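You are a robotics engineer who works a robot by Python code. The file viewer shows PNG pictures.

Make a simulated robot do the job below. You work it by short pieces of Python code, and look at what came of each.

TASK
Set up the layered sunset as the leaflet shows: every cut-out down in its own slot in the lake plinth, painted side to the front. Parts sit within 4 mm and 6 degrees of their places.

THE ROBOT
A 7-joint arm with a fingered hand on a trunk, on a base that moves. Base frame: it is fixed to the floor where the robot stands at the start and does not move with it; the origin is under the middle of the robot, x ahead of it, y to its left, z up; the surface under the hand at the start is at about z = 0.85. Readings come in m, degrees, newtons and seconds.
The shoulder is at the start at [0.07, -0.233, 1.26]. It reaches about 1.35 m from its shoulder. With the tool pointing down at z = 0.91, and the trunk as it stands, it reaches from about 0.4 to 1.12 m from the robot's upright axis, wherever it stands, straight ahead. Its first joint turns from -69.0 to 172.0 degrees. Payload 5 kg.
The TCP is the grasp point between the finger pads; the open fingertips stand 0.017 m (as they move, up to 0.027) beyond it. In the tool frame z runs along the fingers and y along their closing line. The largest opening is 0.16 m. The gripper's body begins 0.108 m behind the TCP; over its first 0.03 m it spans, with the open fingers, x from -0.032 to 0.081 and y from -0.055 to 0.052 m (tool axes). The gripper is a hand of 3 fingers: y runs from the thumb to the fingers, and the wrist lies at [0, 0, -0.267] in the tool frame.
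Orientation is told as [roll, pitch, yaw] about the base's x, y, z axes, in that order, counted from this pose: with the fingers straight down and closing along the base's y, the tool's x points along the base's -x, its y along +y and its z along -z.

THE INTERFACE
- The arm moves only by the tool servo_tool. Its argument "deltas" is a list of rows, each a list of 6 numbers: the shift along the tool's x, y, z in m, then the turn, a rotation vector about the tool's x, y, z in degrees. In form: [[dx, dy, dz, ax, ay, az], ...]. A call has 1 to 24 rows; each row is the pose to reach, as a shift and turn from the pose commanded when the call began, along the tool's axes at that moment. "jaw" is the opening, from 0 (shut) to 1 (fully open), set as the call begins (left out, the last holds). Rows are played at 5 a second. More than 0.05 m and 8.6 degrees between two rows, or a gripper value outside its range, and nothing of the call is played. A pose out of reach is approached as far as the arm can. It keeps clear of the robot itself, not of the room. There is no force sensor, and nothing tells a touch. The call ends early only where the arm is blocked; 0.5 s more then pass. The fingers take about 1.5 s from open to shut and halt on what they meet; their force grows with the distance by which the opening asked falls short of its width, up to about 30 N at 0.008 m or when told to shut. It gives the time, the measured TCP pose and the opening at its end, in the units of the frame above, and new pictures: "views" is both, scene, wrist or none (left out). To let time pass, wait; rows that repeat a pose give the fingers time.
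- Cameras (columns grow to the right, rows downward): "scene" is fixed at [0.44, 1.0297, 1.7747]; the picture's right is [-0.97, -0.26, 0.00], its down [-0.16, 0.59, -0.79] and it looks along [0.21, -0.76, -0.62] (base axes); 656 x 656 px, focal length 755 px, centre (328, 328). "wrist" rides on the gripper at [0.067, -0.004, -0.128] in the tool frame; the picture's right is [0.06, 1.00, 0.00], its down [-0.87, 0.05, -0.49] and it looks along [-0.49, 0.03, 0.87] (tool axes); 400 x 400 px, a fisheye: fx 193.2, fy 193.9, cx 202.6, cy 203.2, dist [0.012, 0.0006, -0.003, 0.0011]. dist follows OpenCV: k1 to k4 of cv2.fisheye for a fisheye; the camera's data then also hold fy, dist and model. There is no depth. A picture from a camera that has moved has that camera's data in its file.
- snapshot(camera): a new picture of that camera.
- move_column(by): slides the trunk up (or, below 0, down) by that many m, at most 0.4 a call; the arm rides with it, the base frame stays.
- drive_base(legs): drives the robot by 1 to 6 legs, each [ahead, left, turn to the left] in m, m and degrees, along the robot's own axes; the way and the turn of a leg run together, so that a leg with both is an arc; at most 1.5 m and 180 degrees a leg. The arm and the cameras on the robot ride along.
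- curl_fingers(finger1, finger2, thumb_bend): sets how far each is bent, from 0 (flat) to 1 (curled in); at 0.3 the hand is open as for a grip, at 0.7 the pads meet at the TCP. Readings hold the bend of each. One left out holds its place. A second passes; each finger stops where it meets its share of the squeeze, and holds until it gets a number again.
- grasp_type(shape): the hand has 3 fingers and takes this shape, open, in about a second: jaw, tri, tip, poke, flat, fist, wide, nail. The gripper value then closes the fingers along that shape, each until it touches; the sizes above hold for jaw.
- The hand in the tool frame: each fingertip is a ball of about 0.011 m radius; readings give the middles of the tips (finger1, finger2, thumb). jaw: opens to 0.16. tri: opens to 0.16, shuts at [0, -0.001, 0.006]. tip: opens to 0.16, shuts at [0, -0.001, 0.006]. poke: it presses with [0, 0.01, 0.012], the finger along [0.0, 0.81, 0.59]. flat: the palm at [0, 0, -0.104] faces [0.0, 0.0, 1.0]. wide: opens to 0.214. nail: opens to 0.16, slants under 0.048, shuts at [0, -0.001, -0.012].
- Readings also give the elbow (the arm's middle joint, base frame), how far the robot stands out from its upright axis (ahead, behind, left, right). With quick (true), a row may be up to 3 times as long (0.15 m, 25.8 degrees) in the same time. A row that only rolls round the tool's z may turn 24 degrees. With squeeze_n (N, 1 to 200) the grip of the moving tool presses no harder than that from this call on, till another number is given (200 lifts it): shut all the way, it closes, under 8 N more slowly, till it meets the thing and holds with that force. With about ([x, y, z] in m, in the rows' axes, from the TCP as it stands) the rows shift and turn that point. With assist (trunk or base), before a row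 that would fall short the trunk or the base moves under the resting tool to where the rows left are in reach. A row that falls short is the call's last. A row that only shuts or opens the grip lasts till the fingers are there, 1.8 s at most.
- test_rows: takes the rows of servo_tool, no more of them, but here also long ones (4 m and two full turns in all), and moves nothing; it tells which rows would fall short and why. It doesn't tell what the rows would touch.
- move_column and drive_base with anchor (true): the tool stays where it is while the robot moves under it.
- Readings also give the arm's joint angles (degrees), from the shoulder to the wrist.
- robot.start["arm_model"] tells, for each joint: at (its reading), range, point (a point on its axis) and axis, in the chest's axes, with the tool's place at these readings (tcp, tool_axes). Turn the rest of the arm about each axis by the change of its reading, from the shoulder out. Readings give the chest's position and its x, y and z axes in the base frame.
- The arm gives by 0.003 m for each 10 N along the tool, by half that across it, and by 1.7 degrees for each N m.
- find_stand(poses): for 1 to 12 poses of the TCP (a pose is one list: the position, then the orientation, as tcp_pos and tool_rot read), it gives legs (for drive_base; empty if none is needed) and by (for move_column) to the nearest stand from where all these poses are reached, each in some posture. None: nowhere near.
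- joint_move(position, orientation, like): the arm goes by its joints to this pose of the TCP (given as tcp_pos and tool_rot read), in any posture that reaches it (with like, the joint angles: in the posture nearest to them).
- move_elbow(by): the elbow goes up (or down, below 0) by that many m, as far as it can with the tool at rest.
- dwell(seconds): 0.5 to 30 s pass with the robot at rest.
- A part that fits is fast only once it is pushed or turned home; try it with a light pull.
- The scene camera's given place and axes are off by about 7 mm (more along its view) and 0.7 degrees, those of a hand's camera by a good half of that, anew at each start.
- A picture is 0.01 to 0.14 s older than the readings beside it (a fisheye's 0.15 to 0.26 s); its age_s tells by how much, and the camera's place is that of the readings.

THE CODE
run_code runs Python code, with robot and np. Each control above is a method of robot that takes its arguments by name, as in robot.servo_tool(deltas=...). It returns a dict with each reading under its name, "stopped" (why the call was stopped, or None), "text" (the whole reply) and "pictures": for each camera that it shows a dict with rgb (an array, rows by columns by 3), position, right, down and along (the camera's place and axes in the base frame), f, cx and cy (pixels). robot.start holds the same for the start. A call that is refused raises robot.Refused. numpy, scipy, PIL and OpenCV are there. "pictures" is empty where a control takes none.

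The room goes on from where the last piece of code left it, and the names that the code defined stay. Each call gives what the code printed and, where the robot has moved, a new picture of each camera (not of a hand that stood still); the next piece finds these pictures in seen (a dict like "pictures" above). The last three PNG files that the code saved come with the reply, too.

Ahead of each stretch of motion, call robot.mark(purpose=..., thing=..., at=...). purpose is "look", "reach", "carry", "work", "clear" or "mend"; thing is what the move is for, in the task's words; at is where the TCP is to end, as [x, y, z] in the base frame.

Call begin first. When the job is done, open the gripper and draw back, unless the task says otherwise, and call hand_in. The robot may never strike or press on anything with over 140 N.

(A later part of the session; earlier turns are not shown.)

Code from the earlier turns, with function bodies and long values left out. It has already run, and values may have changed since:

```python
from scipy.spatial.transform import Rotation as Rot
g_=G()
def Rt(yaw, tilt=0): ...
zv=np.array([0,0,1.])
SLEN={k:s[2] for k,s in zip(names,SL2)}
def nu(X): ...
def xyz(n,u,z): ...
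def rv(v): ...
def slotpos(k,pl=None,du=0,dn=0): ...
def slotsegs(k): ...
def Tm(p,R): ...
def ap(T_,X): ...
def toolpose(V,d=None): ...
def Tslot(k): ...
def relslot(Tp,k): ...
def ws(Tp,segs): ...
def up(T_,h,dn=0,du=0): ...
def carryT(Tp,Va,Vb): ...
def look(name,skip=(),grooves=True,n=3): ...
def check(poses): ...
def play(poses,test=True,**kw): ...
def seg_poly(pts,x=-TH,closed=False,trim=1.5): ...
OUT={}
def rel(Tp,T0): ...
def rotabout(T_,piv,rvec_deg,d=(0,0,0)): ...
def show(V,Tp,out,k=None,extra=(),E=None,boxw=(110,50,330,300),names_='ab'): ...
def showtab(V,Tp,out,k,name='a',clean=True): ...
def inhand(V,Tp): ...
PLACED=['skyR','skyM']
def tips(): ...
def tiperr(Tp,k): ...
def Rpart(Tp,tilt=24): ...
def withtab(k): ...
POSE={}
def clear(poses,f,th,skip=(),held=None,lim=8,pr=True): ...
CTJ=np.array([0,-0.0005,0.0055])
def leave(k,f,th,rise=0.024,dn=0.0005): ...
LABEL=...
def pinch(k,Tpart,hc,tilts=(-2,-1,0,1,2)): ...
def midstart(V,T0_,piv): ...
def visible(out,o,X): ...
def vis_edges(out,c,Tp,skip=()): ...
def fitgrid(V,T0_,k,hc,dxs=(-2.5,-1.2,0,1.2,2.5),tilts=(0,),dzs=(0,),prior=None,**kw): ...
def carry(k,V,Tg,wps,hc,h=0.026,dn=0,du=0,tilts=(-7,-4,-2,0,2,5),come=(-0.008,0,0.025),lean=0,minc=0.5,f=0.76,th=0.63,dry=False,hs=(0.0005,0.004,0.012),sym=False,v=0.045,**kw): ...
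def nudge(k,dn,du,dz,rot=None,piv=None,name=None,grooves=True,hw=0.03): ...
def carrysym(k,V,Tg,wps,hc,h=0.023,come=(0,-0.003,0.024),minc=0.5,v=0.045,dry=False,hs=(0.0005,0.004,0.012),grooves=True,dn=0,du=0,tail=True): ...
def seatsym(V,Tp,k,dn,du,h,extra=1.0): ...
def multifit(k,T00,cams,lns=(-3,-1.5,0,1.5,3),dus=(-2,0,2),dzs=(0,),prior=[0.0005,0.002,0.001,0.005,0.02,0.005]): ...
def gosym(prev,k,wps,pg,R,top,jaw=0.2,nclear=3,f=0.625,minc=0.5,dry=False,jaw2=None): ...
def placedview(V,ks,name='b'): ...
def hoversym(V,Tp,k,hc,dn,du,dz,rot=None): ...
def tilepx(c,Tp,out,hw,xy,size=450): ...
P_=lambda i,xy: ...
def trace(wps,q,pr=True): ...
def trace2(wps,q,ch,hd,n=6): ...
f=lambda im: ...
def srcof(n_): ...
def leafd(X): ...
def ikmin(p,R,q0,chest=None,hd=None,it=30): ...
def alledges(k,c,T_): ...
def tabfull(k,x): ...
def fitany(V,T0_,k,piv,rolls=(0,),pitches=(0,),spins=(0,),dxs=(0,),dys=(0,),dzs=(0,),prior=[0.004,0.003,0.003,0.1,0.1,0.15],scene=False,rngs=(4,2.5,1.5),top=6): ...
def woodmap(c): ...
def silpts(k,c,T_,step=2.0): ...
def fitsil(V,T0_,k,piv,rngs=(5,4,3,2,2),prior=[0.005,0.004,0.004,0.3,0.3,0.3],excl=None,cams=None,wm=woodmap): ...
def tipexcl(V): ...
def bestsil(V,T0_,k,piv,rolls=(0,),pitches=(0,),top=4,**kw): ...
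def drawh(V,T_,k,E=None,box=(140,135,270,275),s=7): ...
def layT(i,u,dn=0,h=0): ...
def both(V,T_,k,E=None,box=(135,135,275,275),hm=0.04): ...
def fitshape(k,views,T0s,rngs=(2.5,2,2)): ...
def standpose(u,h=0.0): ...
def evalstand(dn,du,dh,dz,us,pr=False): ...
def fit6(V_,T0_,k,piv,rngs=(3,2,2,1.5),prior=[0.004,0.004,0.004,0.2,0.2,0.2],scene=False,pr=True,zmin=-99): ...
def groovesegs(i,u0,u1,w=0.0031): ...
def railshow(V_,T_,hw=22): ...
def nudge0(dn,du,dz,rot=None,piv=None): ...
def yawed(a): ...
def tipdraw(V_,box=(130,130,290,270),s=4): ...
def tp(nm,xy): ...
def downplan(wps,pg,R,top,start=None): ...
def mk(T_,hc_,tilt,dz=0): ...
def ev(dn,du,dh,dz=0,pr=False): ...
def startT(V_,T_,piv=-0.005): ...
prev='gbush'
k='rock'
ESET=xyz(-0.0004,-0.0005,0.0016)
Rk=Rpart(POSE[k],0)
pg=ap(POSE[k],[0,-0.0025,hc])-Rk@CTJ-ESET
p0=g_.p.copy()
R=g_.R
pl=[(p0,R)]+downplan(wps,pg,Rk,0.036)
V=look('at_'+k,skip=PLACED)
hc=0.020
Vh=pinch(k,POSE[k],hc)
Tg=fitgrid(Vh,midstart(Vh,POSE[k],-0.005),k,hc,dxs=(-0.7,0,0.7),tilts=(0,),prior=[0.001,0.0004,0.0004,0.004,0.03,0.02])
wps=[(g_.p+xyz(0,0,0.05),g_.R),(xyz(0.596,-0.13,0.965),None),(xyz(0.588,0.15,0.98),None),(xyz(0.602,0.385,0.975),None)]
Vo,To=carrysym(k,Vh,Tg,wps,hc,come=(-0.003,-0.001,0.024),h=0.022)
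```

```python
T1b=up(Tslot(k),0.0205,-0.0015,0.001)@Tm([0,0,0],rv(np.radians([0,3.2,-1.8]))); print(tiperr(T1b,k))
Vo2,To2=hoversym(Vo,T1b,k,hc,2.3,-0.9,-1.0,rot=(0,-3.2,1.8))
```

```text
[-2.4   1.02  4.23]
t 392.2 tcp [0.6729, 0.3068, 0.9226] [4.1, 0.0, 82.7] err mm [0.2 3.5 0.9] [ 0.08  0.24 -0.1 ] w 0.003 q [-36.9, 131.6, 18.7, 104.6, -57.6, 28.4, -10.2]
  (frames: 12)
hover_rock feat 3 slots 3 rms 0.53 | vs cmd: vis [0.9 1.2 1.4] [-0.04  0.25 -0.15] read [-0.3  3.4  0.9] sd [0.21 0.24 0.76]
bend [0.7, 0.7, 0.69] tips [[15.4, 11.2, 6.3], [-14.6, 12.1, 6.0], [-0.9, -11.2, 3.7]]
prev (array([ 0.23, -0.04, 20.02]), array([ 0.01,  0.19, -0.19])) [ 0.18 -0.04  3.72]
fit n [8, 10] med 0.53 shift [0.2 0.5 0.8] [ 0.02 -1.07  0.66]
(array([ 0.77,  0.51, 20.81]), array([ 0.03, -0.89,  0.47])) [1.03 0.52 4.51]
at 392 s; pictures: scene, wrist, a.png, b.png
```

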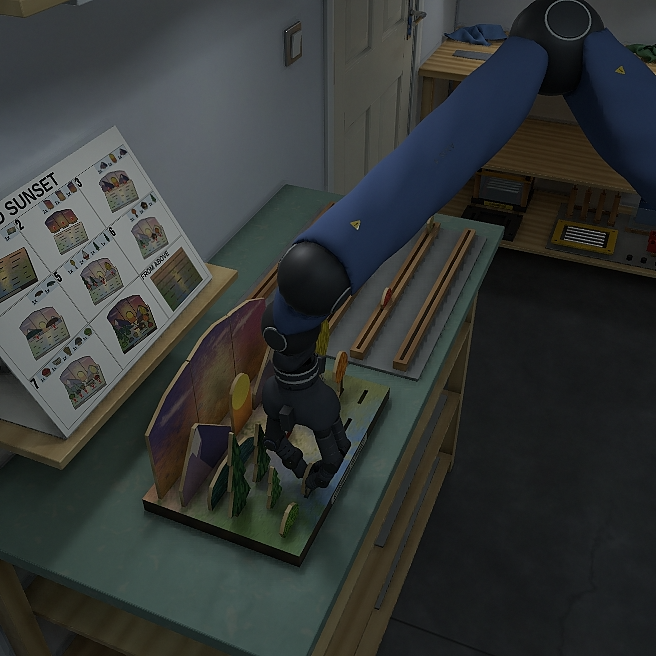

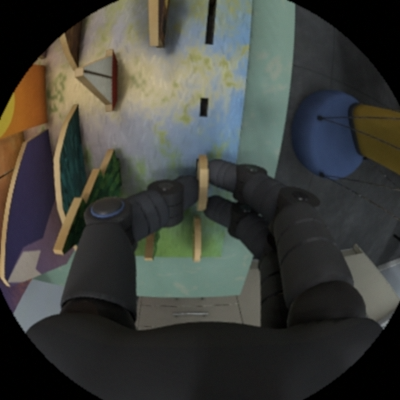

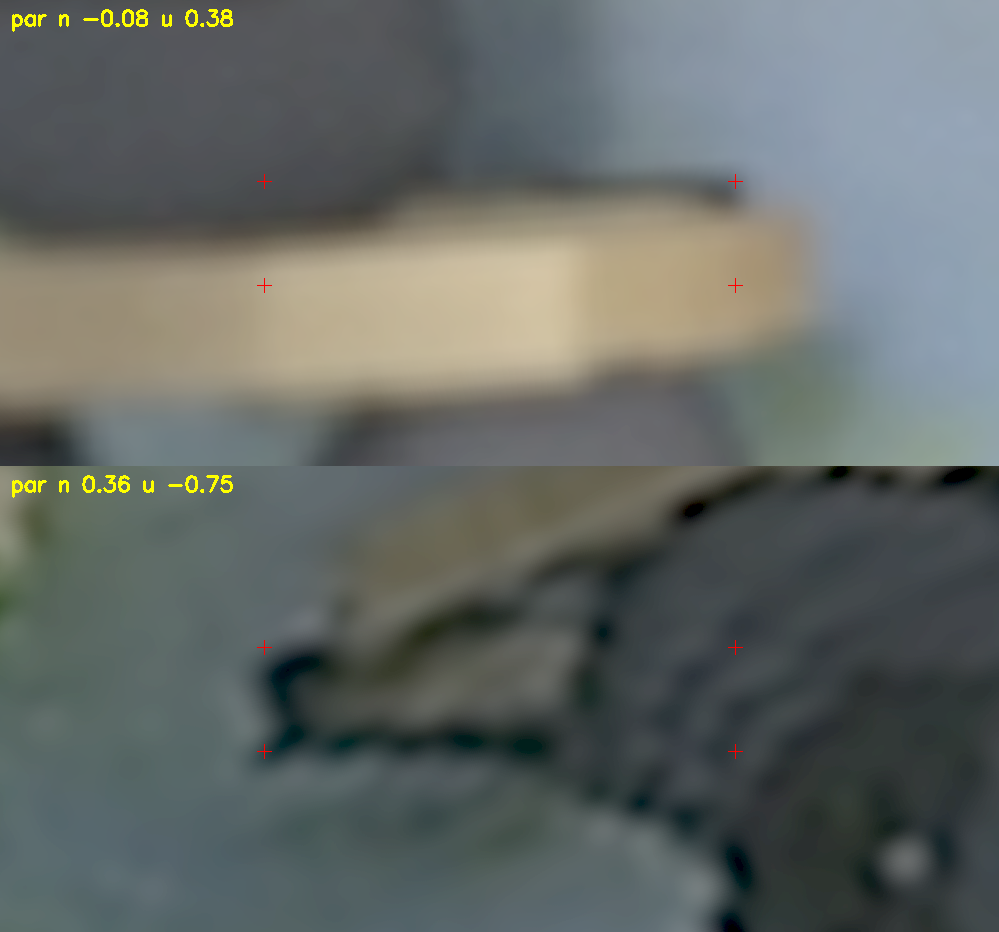

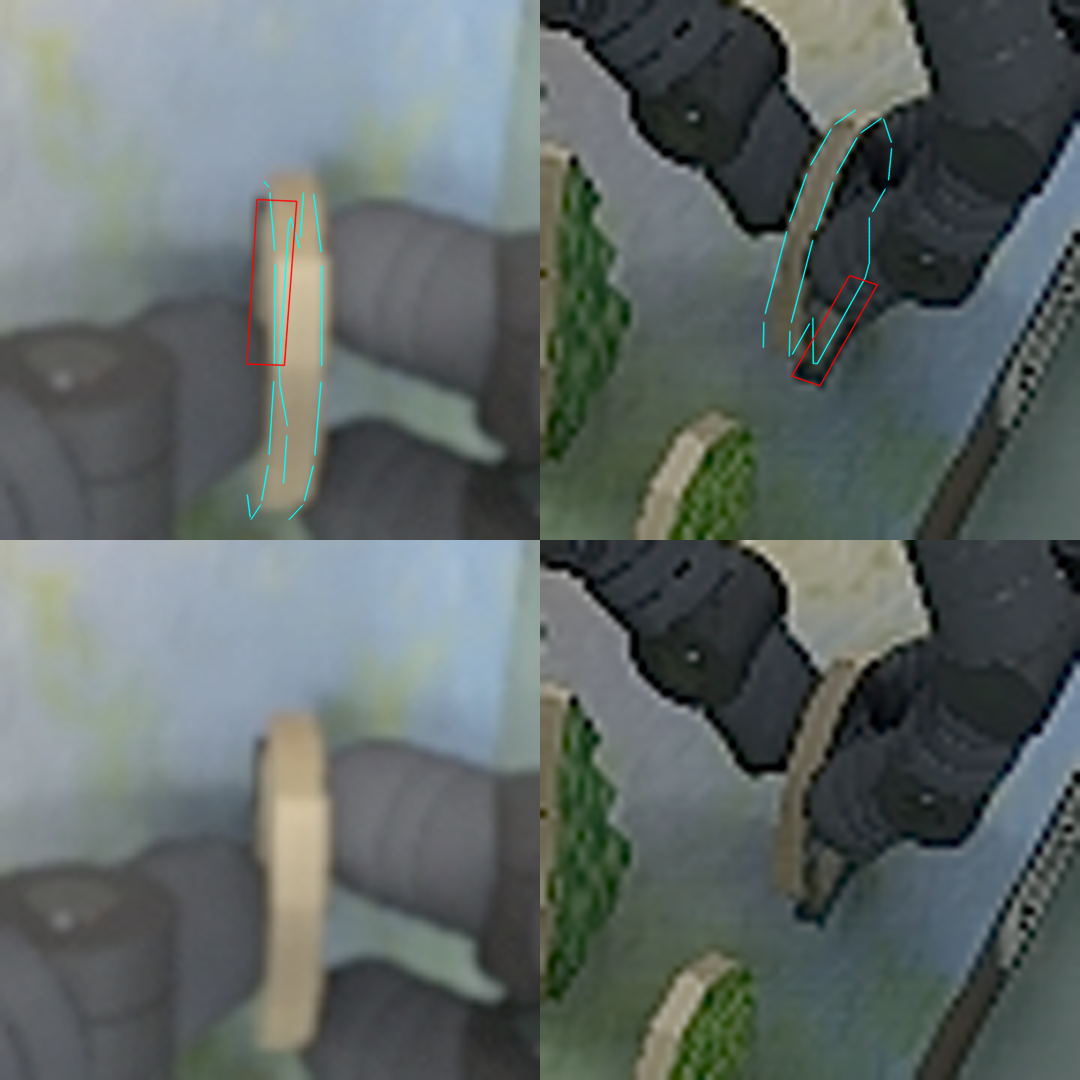

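```python
Tprev=carryT(T1b,Vo,Vo2)
Vi,Ti=seatsym(Vo2,Tprev,k,0.3,-0.2,19.0)
```

```text
t 393.9 tcp [0.6724, 0.3046, 0.9026] [4.2, 0.1, 82.7] err mm [-0.6  1.5  0.9] [-0.01  0.36 -0.1 ] w 0.0033 q [-38.5, 131.3, 18.6, 104.7, -56.4, 27.1, -9.8]
  (frames: 12)
in_rock feat 3 slots 3 rms 0.72 | vs cmd: vis [0.3 0.2 2.6] [-0.13  0.3  -0.07] read [-0.8  1.4  0.9] sd [0.19 0.22 1.11]
bend [0.7, 0.7, 0.69] tips [[15.4, 11.2, 6.3], [-15.1, 10.2, 5.6], [-0.9, -11.2, 3.7]]
carried REL (array([-0.09, -1.24,  1.17]), array([-0.08,  0.23, -0.11]))
at 394 s; pictures: scene, wrist, a.png, b.png
```

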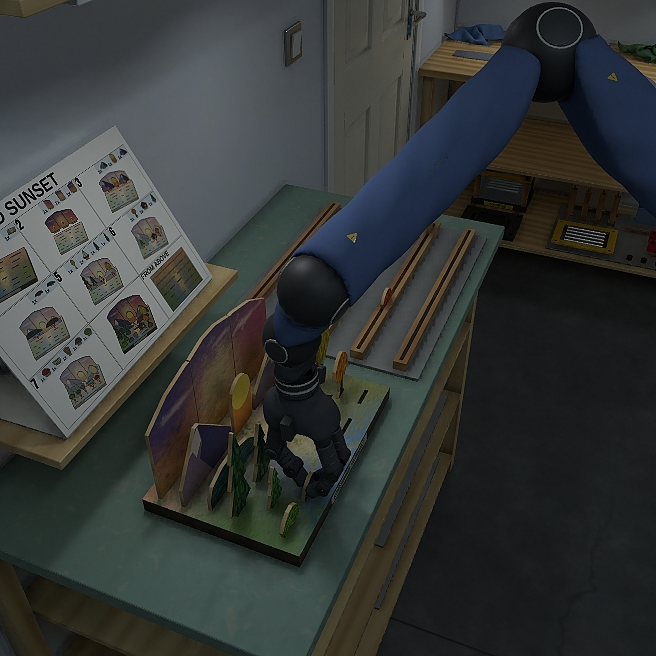

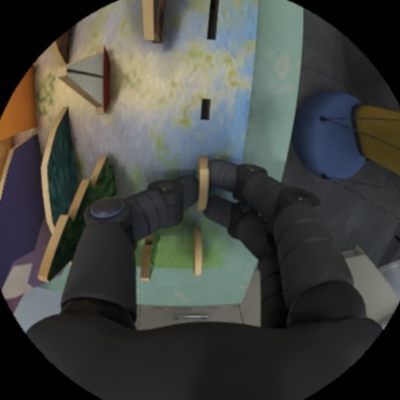

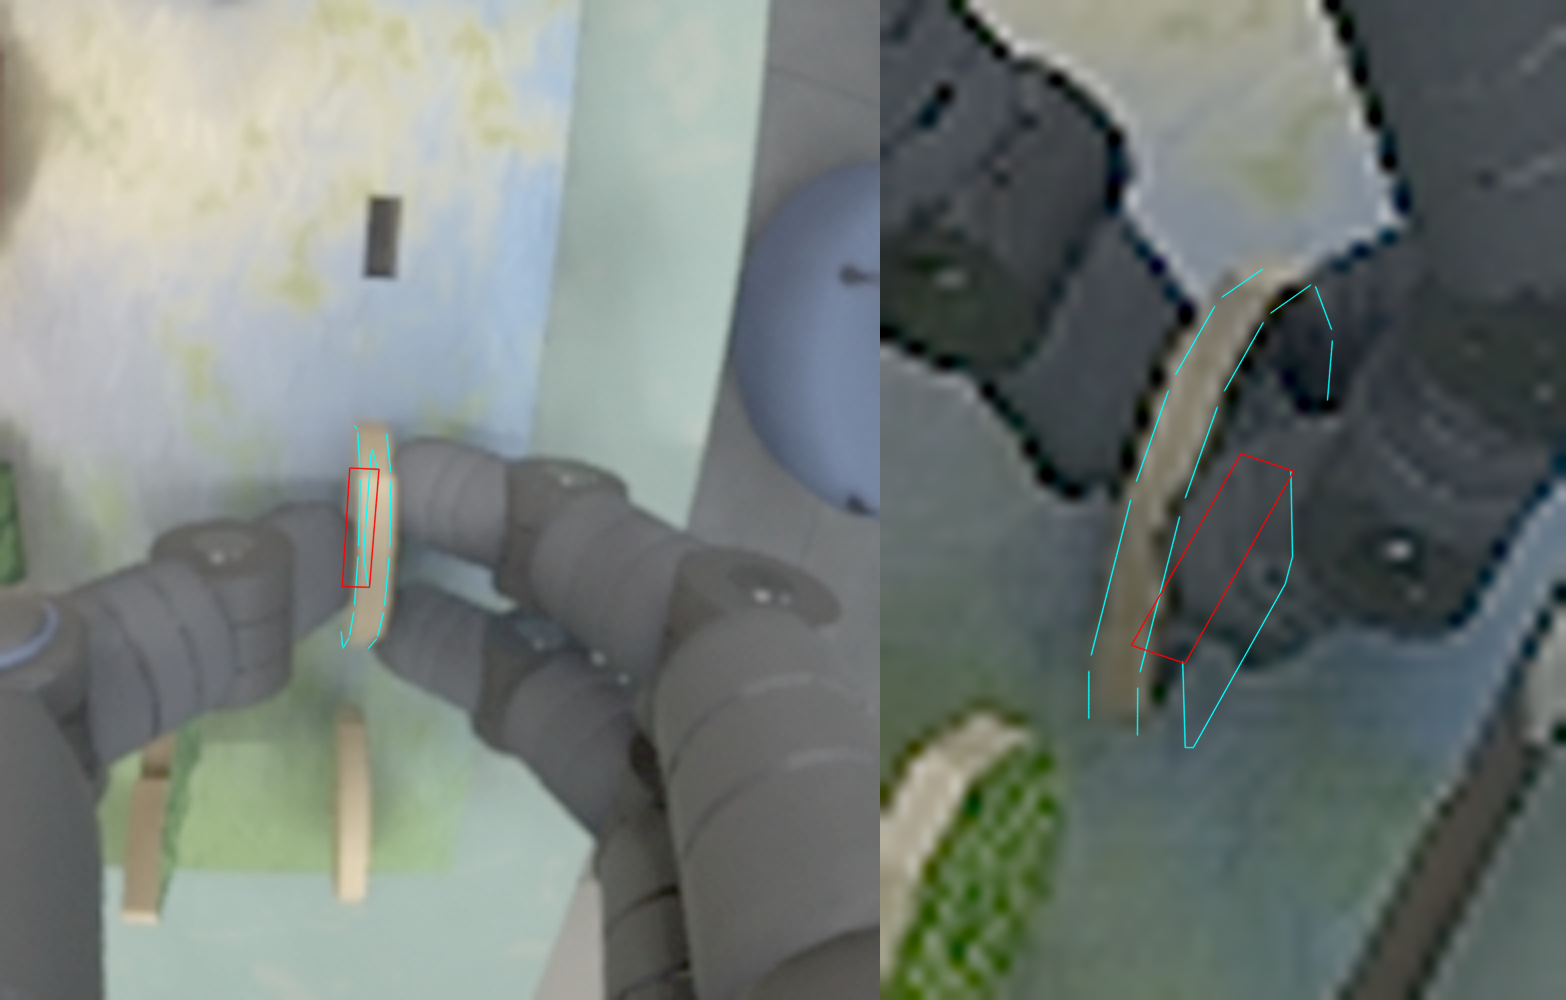

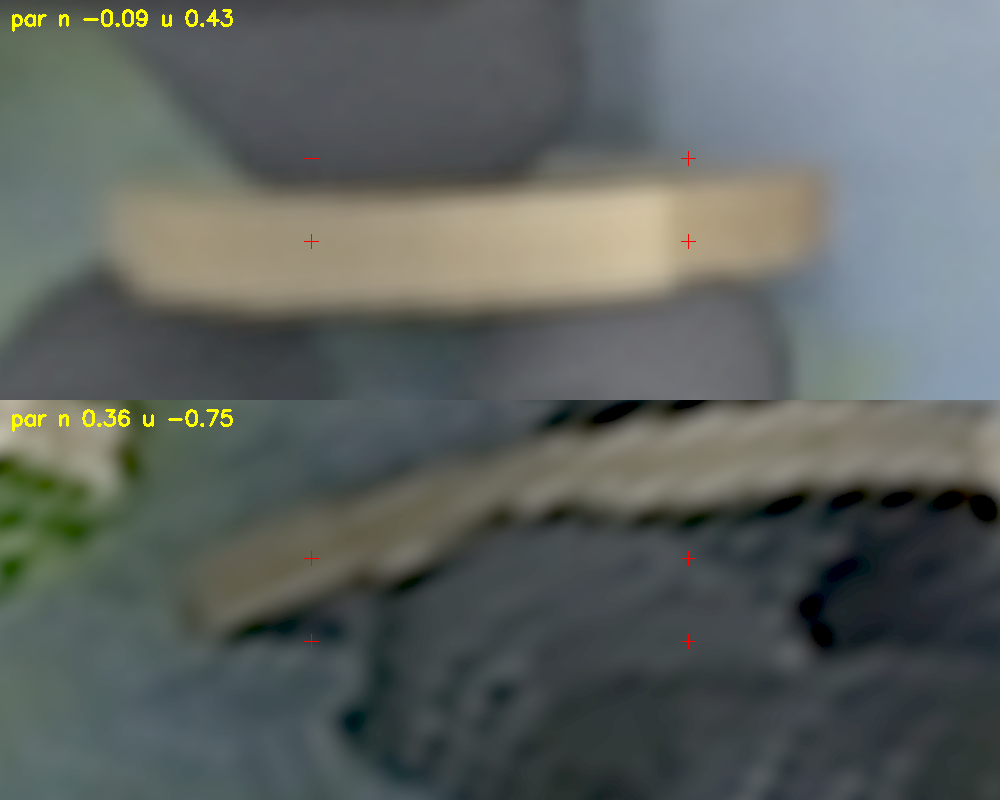

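```python
PLACED.append('rock'); prev='rock'; k='reeds'; hc=0.031
ESET=xyz(-0.0002,0.0,0.002)
Rk=Rpart(POSE[k],0); pg=ap(POSE[k],[0,0,hc])-Rk@CTJ-ESET
p0=g_.p.copy(); R=g_.R
wps=[(p0+0.003*zv,R),(p0+xyz(-0.001,0,0.036),Rt(90,0)),(xyz(0.594,0.35,0.98),Rt(90,3)),(xyz(0.586,0.13,0.985),Rt(90,3)),(xyz(0.68,-0.34,0.98),Rk)]
pl=[(p0,R),(p0+0.004*zv,R)]+downplan(wps,pg,Rk,0.036)
print(len(pl),check(pl[1::2]+pl[-1:])); c1=clear([(p+xyz(0,0.0005,0.0015),R_) for p,R_ in pl[:6]],0.66,0.66,lim=12); c2=clear(pl[4:],0.64,0.64,lim=14)
if min(v[0] for v in list(c1.values())+list(c2.values()))>2:
    robot.mark(purpose='clear',thing=LABEL[prev],at=pl[4][0].tolist()); play(pl[:5],jaw=0.11,quiet=True)
    robot.mark(purpose='reach',thing=LABEL[k],at=pg.tolist()); play(pl[5:],jaw=0.155); tips()
    V=look('at_'+k,skip=PLACED); print((ap(np.linalg.inv(POSE[k])@Tm(*toolpose(V)),V['tips'])*1e3).round(1))
    show(V,POSE[k],OUT[k],k,ws(POSE['fence'],seg_poly(OUT['fence'],trim=0))); placedview(V,['rock','gbush','pineM'])
```

```text
27 (True, 'every row is in reach')
clear f0.66 th0.66 {'plinth': (7.6, 'th distal', '0/38'), 'pineM': (3.8, 'th middle', '0/38'), 'rock': (4.7, 'f1 distal', '0/38')}
clear f0.64 th0.64 {'reeds': (9.5, 'f2 distal', '219/222'), 'fence': (11.0, 'th distal', '222/222')}
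t 401.0 tcp [0.6248, -0.5021, 0.9107] [-0.2, 0.1, 82.4] err mm [1.4 1.  1.7] [-0.09  0.06 -0.18] w 0.0253 q [-0.9, 111.9, -53.5, 51.8, -55.4, 49.0, -84.7]
bend [0.64, 0.64, 0.63] tips [[14.6, 23.1, 6.8], [-15.1, 23.2, 6.1], [-0.2, -24.9, 5.1]]
  (frames: 12)
at_reeds feat 89 slots 0 rms 0.59 | vs cmd: vis [ 1.2 -0.5  2.7] [-0.1   0.03 -0.15] read [1.2 1.2 1.7] sd [0.17 0.16 0.32]
[[-22.2 -15.1  30.5]
 [-22.2  14.6  31.1]
 [ 25.8  -0.4  32.1]]
at 401 s; pictures: scene, wrist, a.png, b.png
```

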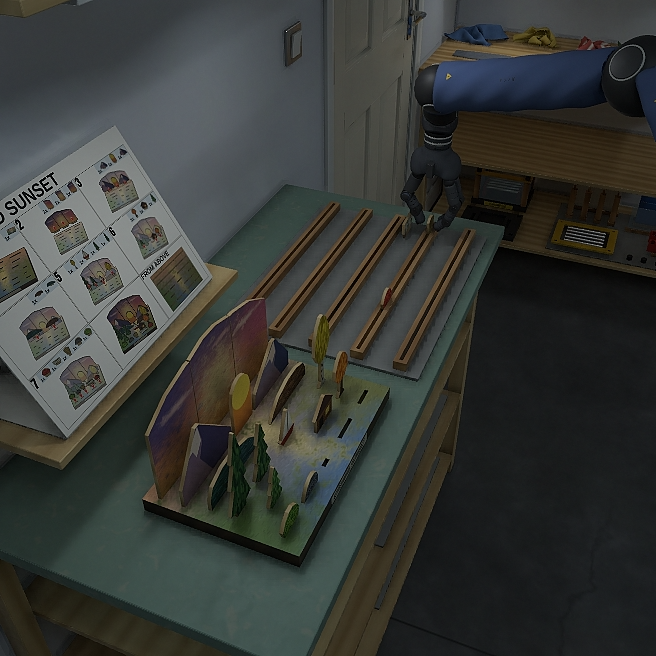

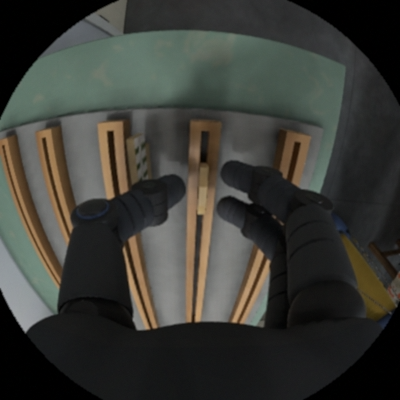

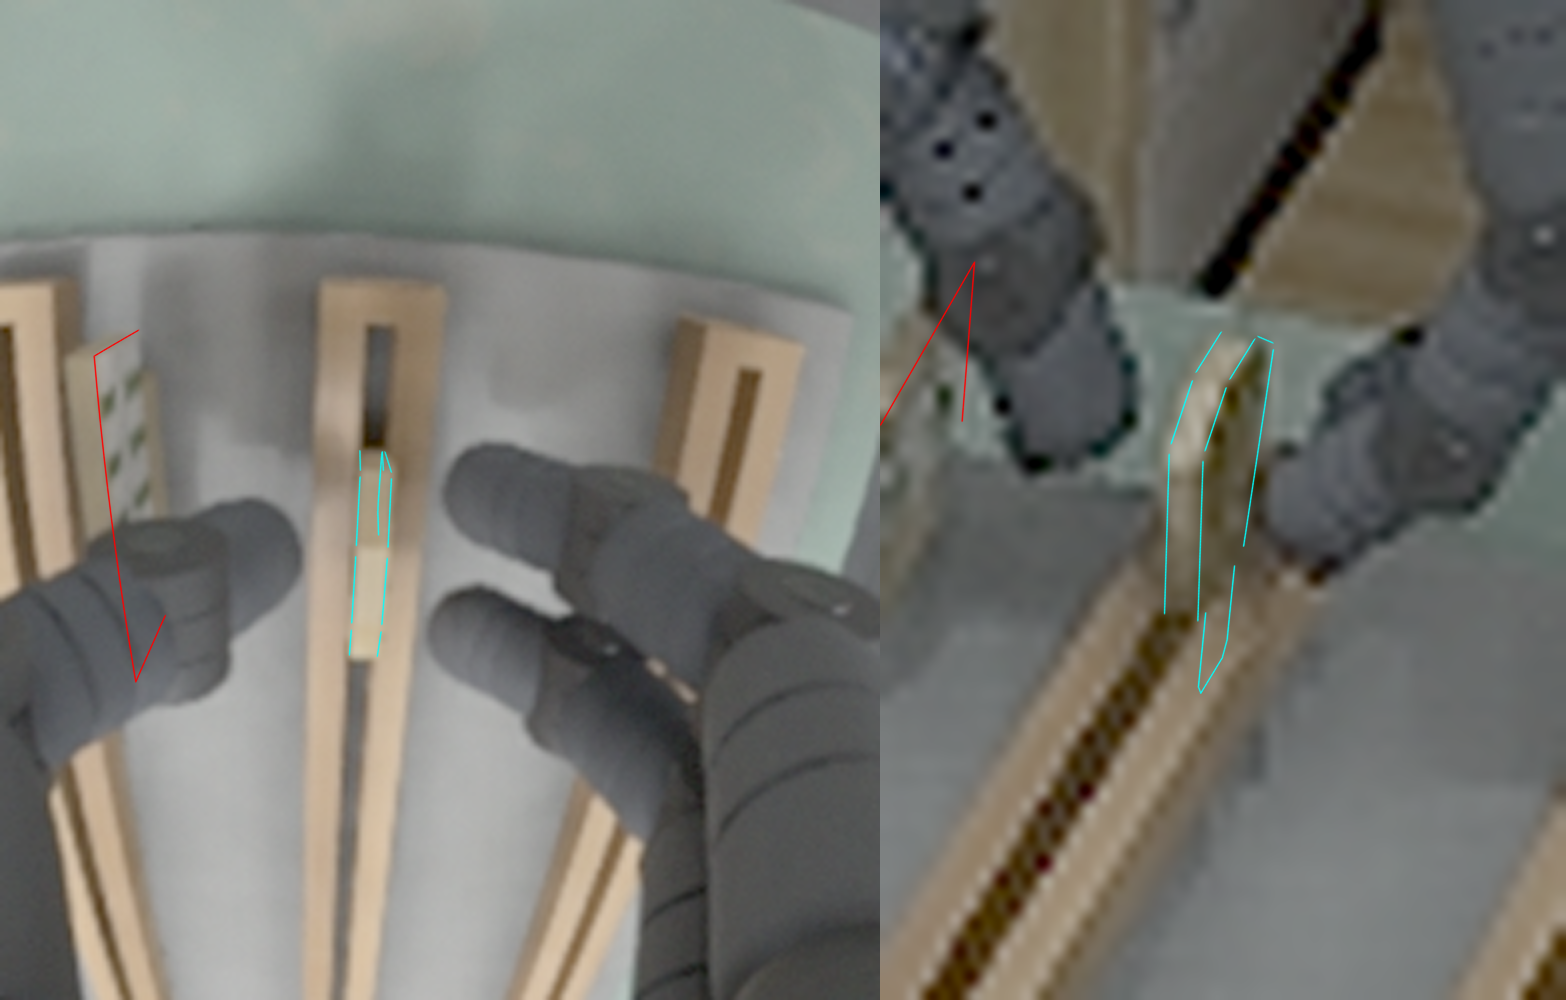

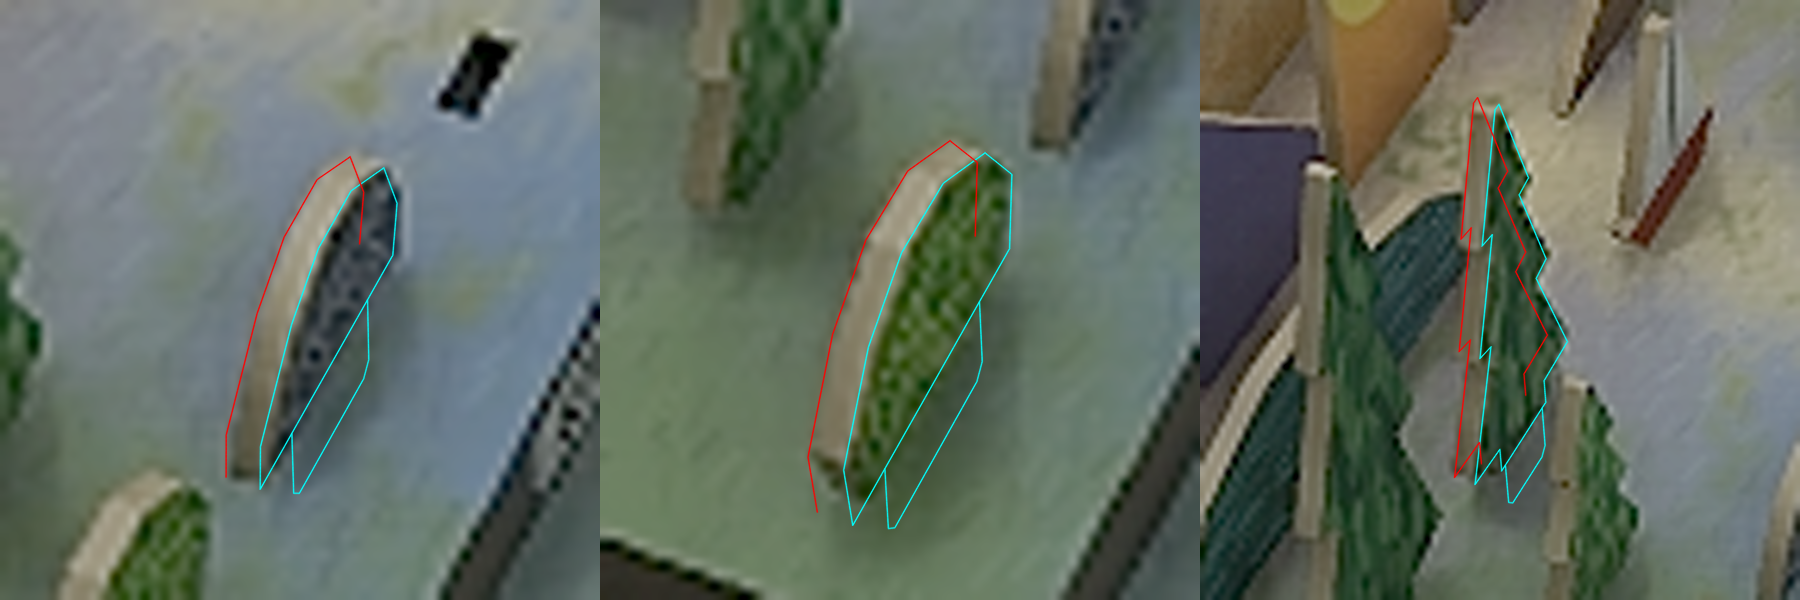

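```python
import inspect
Vh=pinch(k,POSE[k],hc)
Tg=fitgrid(Vh,midstart(Vh,POSE[k],-0.005),k,hc,dxs=(-0.7,0,0.7),prior=[0.001,0.0004,0.0004,0.004,0.03,0.02])
D=np.linalg.inv(POSE[k])@Tg; print((D[:3,3]*1e3).round(2),Rot.from_matrix(D[:3,:3]).as_rotvec(degrees=True).round(2))
inhand(Vh,Tg)
show(Vh,Tg,OUT[k],k)
```

```text
bend [0.7, 0.69, 0.7] tips [[14.8, 10.7, 6.2], [-14.7, 12.4, 6.0], [0.2, -11.8, 5.4]]
  (frames: 12)
held_reeds feat 82 slots 0 rms 0.65 | vs cmd: vis [ 1.1 -0.2  1.5] [-0.13 -0.07 -0.18] read [ 0.8 -0.3  1.2] sd [0.22 0.15 0.31]
[(0.76, -0.7, 0, 0), (0.76, 0, 0, 0), (0.76, 0.7, 0, 0)]
fit n [24, 27] med 0.37 shift [-0.  -0.  -0.1] [-0.    0.    0.19]
[ 0.19 -0.06 -0.28] [ 0.01 -0.04  2.03]
in hand: tilt 0.0 yaw -2.2 C [-0.2  0.6  1.2] h 35.1
at 402 s; pictures: scene, wrist, a.png
```

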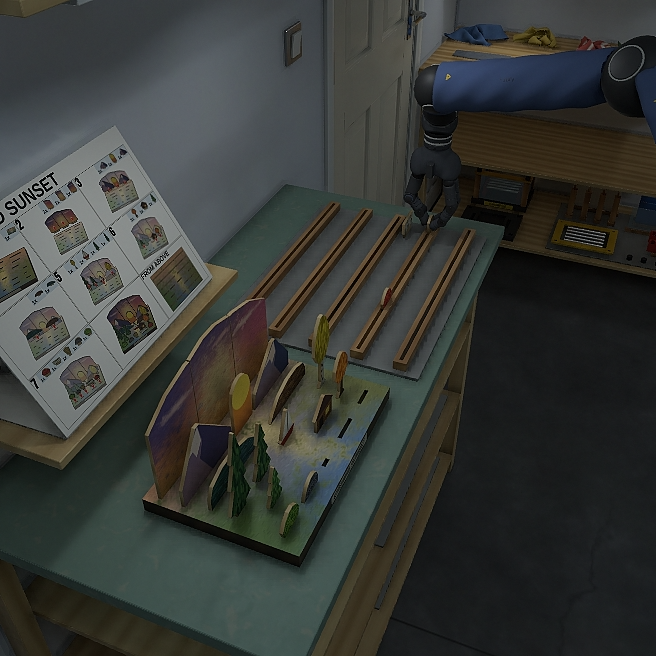

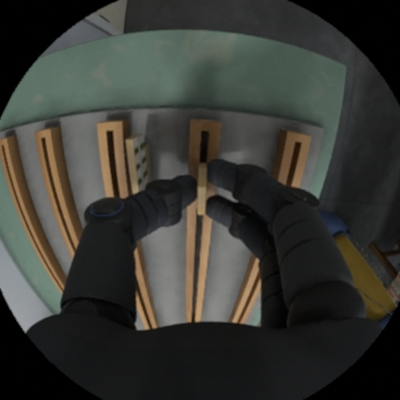

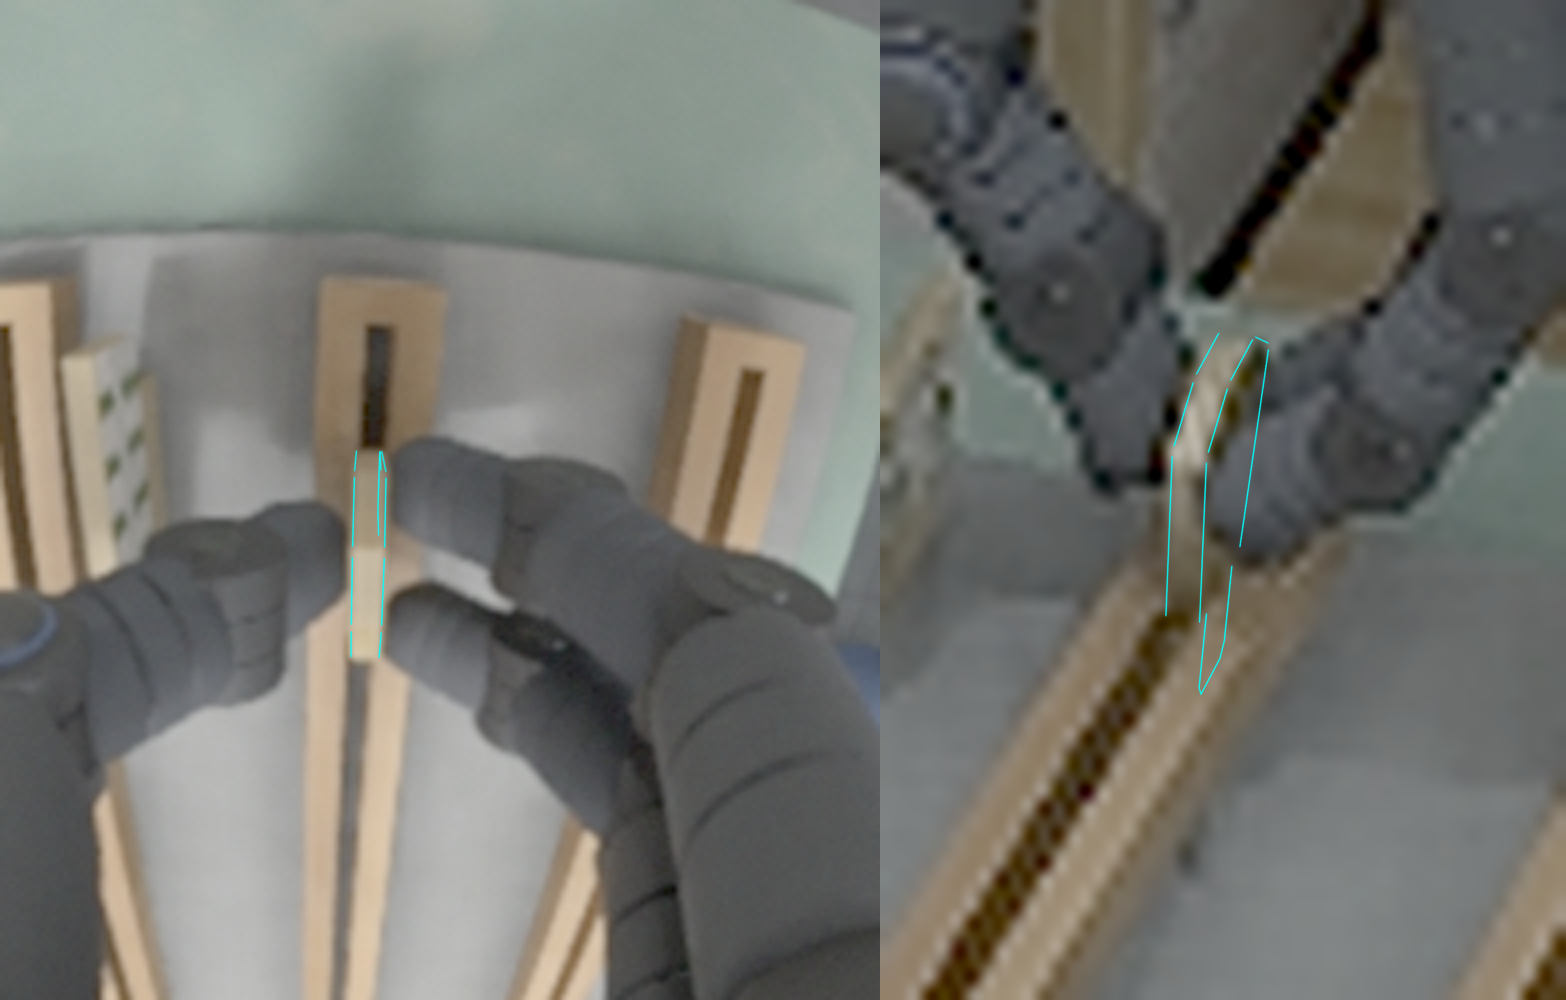

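```python
print((nu(slotpos(k))*1e3).round(1),SLEN[k],(nu(g_.p)*1e3).round(1))
p0=g_.p.copy()
wps=[(p0+0.055*zv,g_.R),(xyz(0.655,-0.3,0.985),None),(xyz(0.588,0.12,0.99),None),(xyz(0.60,nu(slotpos(k))[1]-0.01,0.985),None)]
Vo,To=carrysym(k,Vh,Tg,wps,hc,come=(-0.003,0,0.024),h=0.023)
```

```text
[623.9 334.6 877.8] 0.01674224026360603 [ 687.4 -411.5  909. ]
clear f0.69 th0.69 {'rail1': (-10.9, 'PART', '0/216'), 'plinth': (2.4, 'PART', '216/216')}
t 408.3 tcp [0.6617, 0.2468, 0.9369] [0.3, 0.1, 80.3] err mm [-2.2  2.2  1.3] [-0.05  0.27 -0.05] w 0.0008 q [-28.9, 127.2, 13.3, 109.0, -59.7, 23.3, -10.4]
bend [0.7, 0.69, 0.7] tips [[14.8, 10.7, 6.2], [-14.3, 11.3, 6.2], [0.2, -11.8, 5.4]]
  (frames: 5)
over_reeds feat 3 slots 3 rms 0.93 | vs cmd: vis [-2.   2.3  2.3] [-0.17  0.19 -0.1 ] read [-2.5  1.9  1.3] sd [0.25 0.31 1.04]
prev-fit REL (array([-3.23,  2.59, 23.77]), array([-0.04,  0.26,  0.08])) TIP [-3.31  2.58  7.47]
at 408 s; pictures: scene, wrist, b.png, a.png
```

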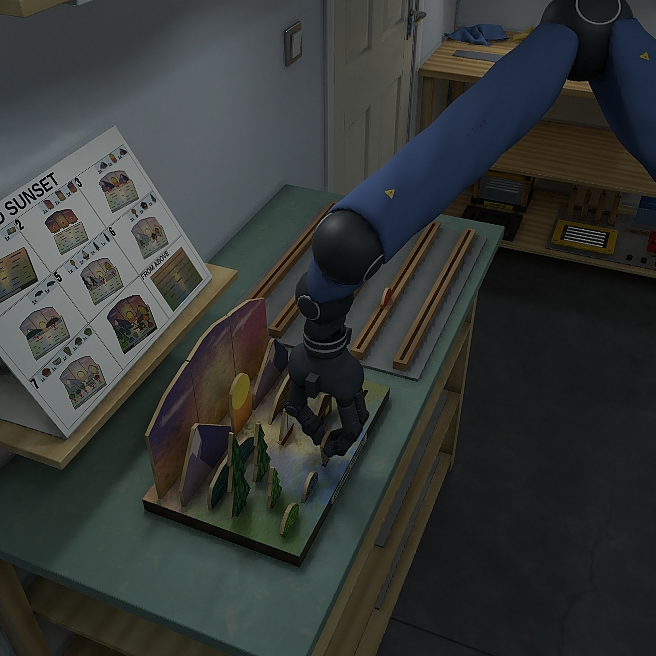

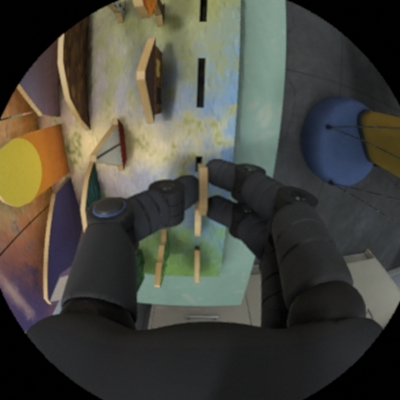

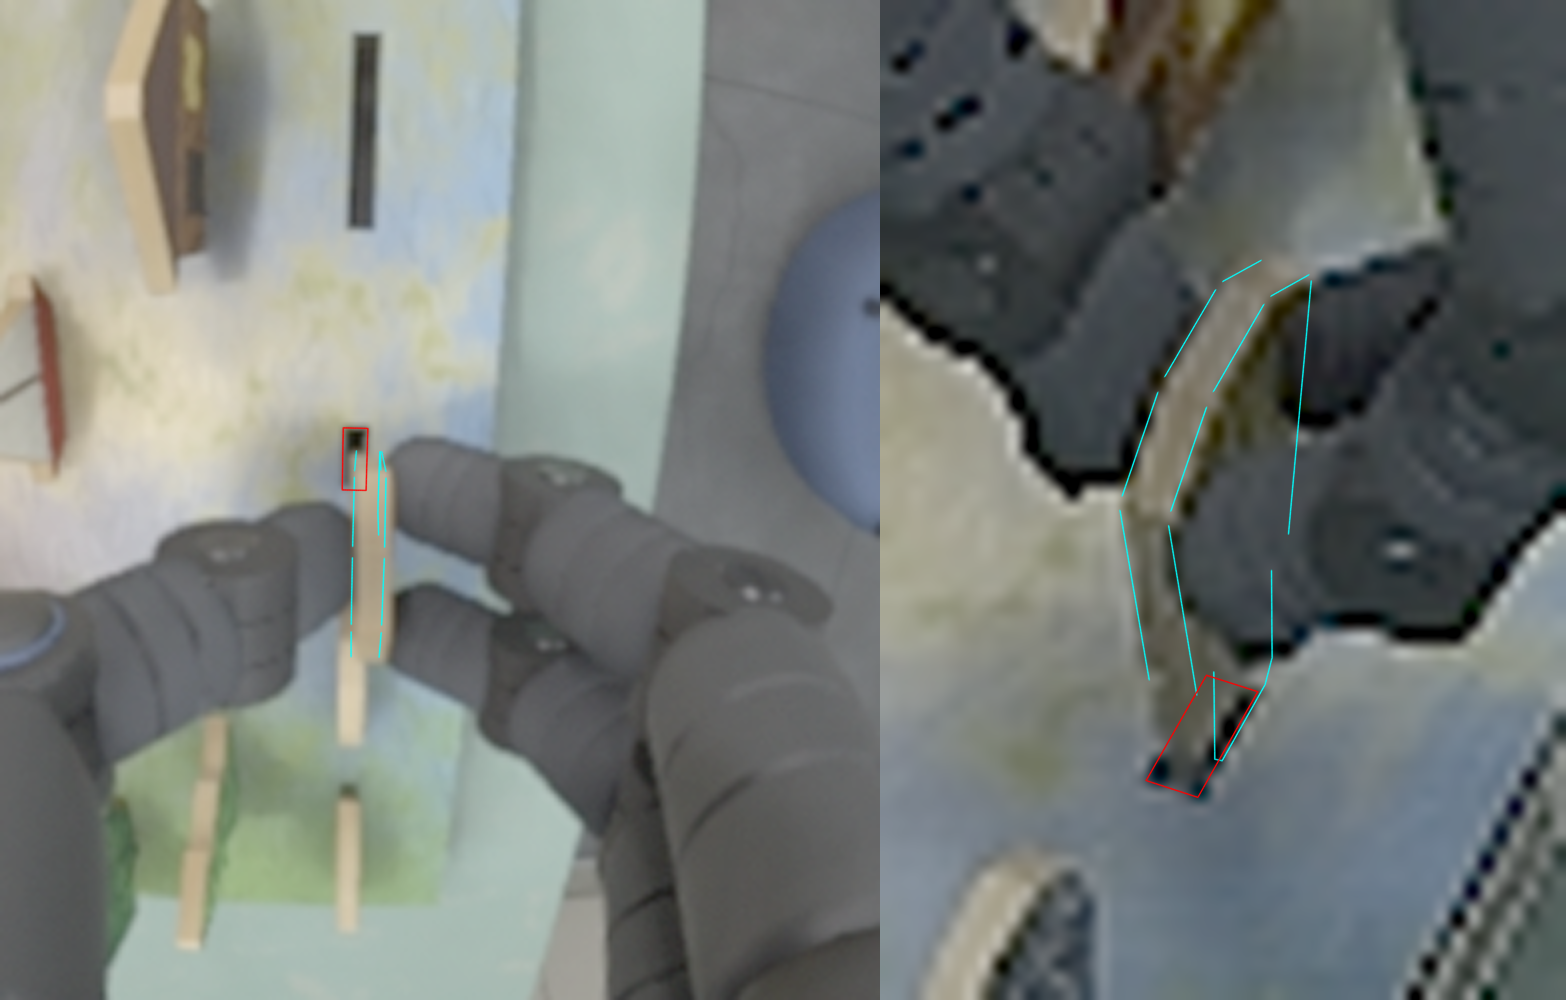

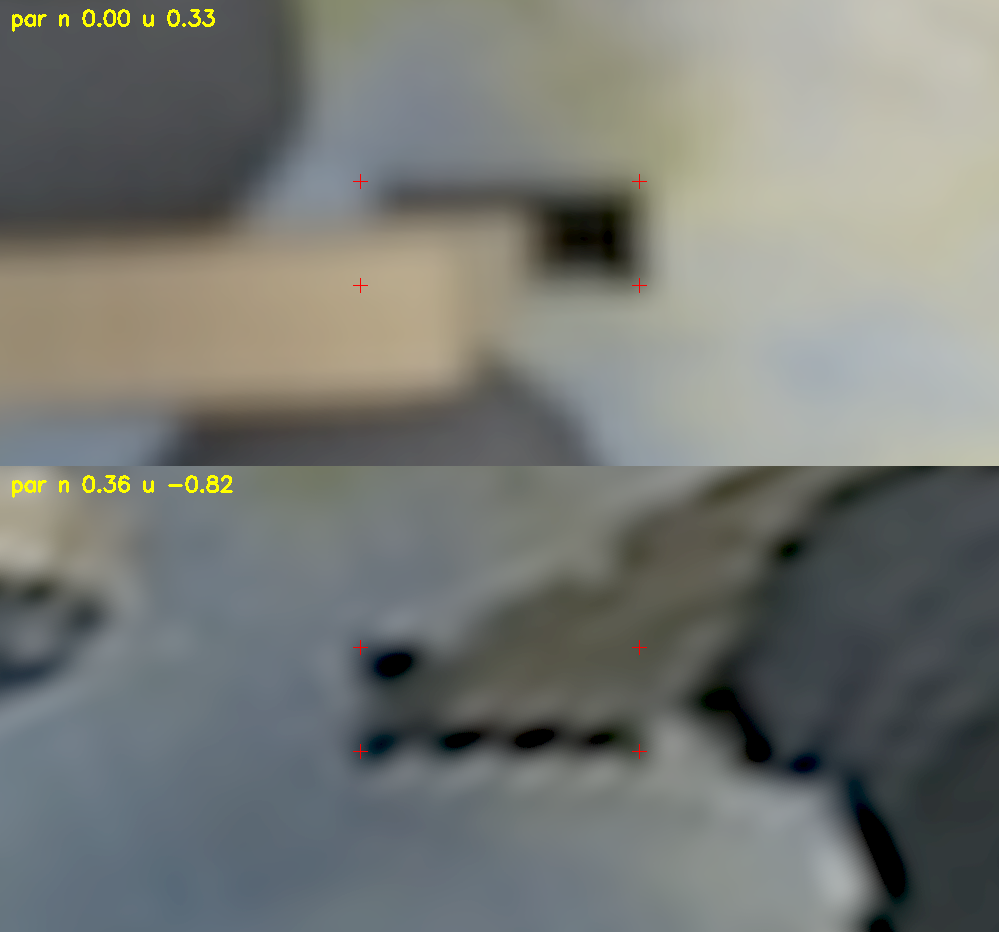

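```python
POSE.pop(k,None)
T1=rotabout(To,hc,[0,-3.7,0])
T1=rotabout(T1,hc,[0,0,-2])
Tf=fitgrid(Vo,T1,k,hc,dxs=(-1,0,1),tilts=(-2,0,2),dzs=(0,-1),prior=[0.001,0.001,0.001,0.02,0.04,0.03])
print(relslot(Tf,k),tiperr(Tf,k)); inhand(Vo,Tf)
show(Vo,Tf,OUT[k],k,slotsegs(k),names_='a'); showtab(Vo,Tf,OUT[k],k,'b'); print(OUT[k],withtab(k))
```

```text
[(0.53, 1, 2, -1), (0.54, -1, 2, -1), (0.54, 0, 2, -1), (0.58, -1, 2, 0), (0.6, 1, 2, 0), (0.61, 0, 2, 0), (0.64, -1, 0, 0)]
fit n [17, 27] med 0.3 shift [-0.1  0.3  0.4] [-0.09  0.05  0.11]
(array([-2.29,  3.39, 24.16]), array([-0.12, -2.18,  1.46])) [-1.67  3.36  7.87]
in hand: tilt -2.4 yaw -3.6 C [-1.   1.2  1.2] h 34.7
[(np.float64(12.425814133027123), np.float64(0.0)), (np.float64(19.617070837982148), np.float64(35.167098582311134)), (np.float64(8.268929946461974), np.float64(42.65570846066234)), (np.float64(-7.428528485688572), np.float64(42.8181749452925)), (np.float64(-19.617070837982148), np.float64(35.073261828601794)), (np.float64(-12.576293306810769), np.float64(0.0))] [(np.float64(12.425814133027123), np.float64(0.0)), (np.float64(19.617070837982148), np.float64(35.167098582311134)), (np.float64(8.268929946461974), np.float64(42.65570846066234)), (np.float64(-7.428528485688572), np.float64(42.8181749452925)), (np.float64(-19.617070837982148), np.float64(35.073261828601794)), (np.float64(-12.576293306810769), np.float64(0.0)), (-8, 0), (-8, -16.3), (8, -16.3), (8, 0)]
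at 408 s; pictures: a.png, b.png
```

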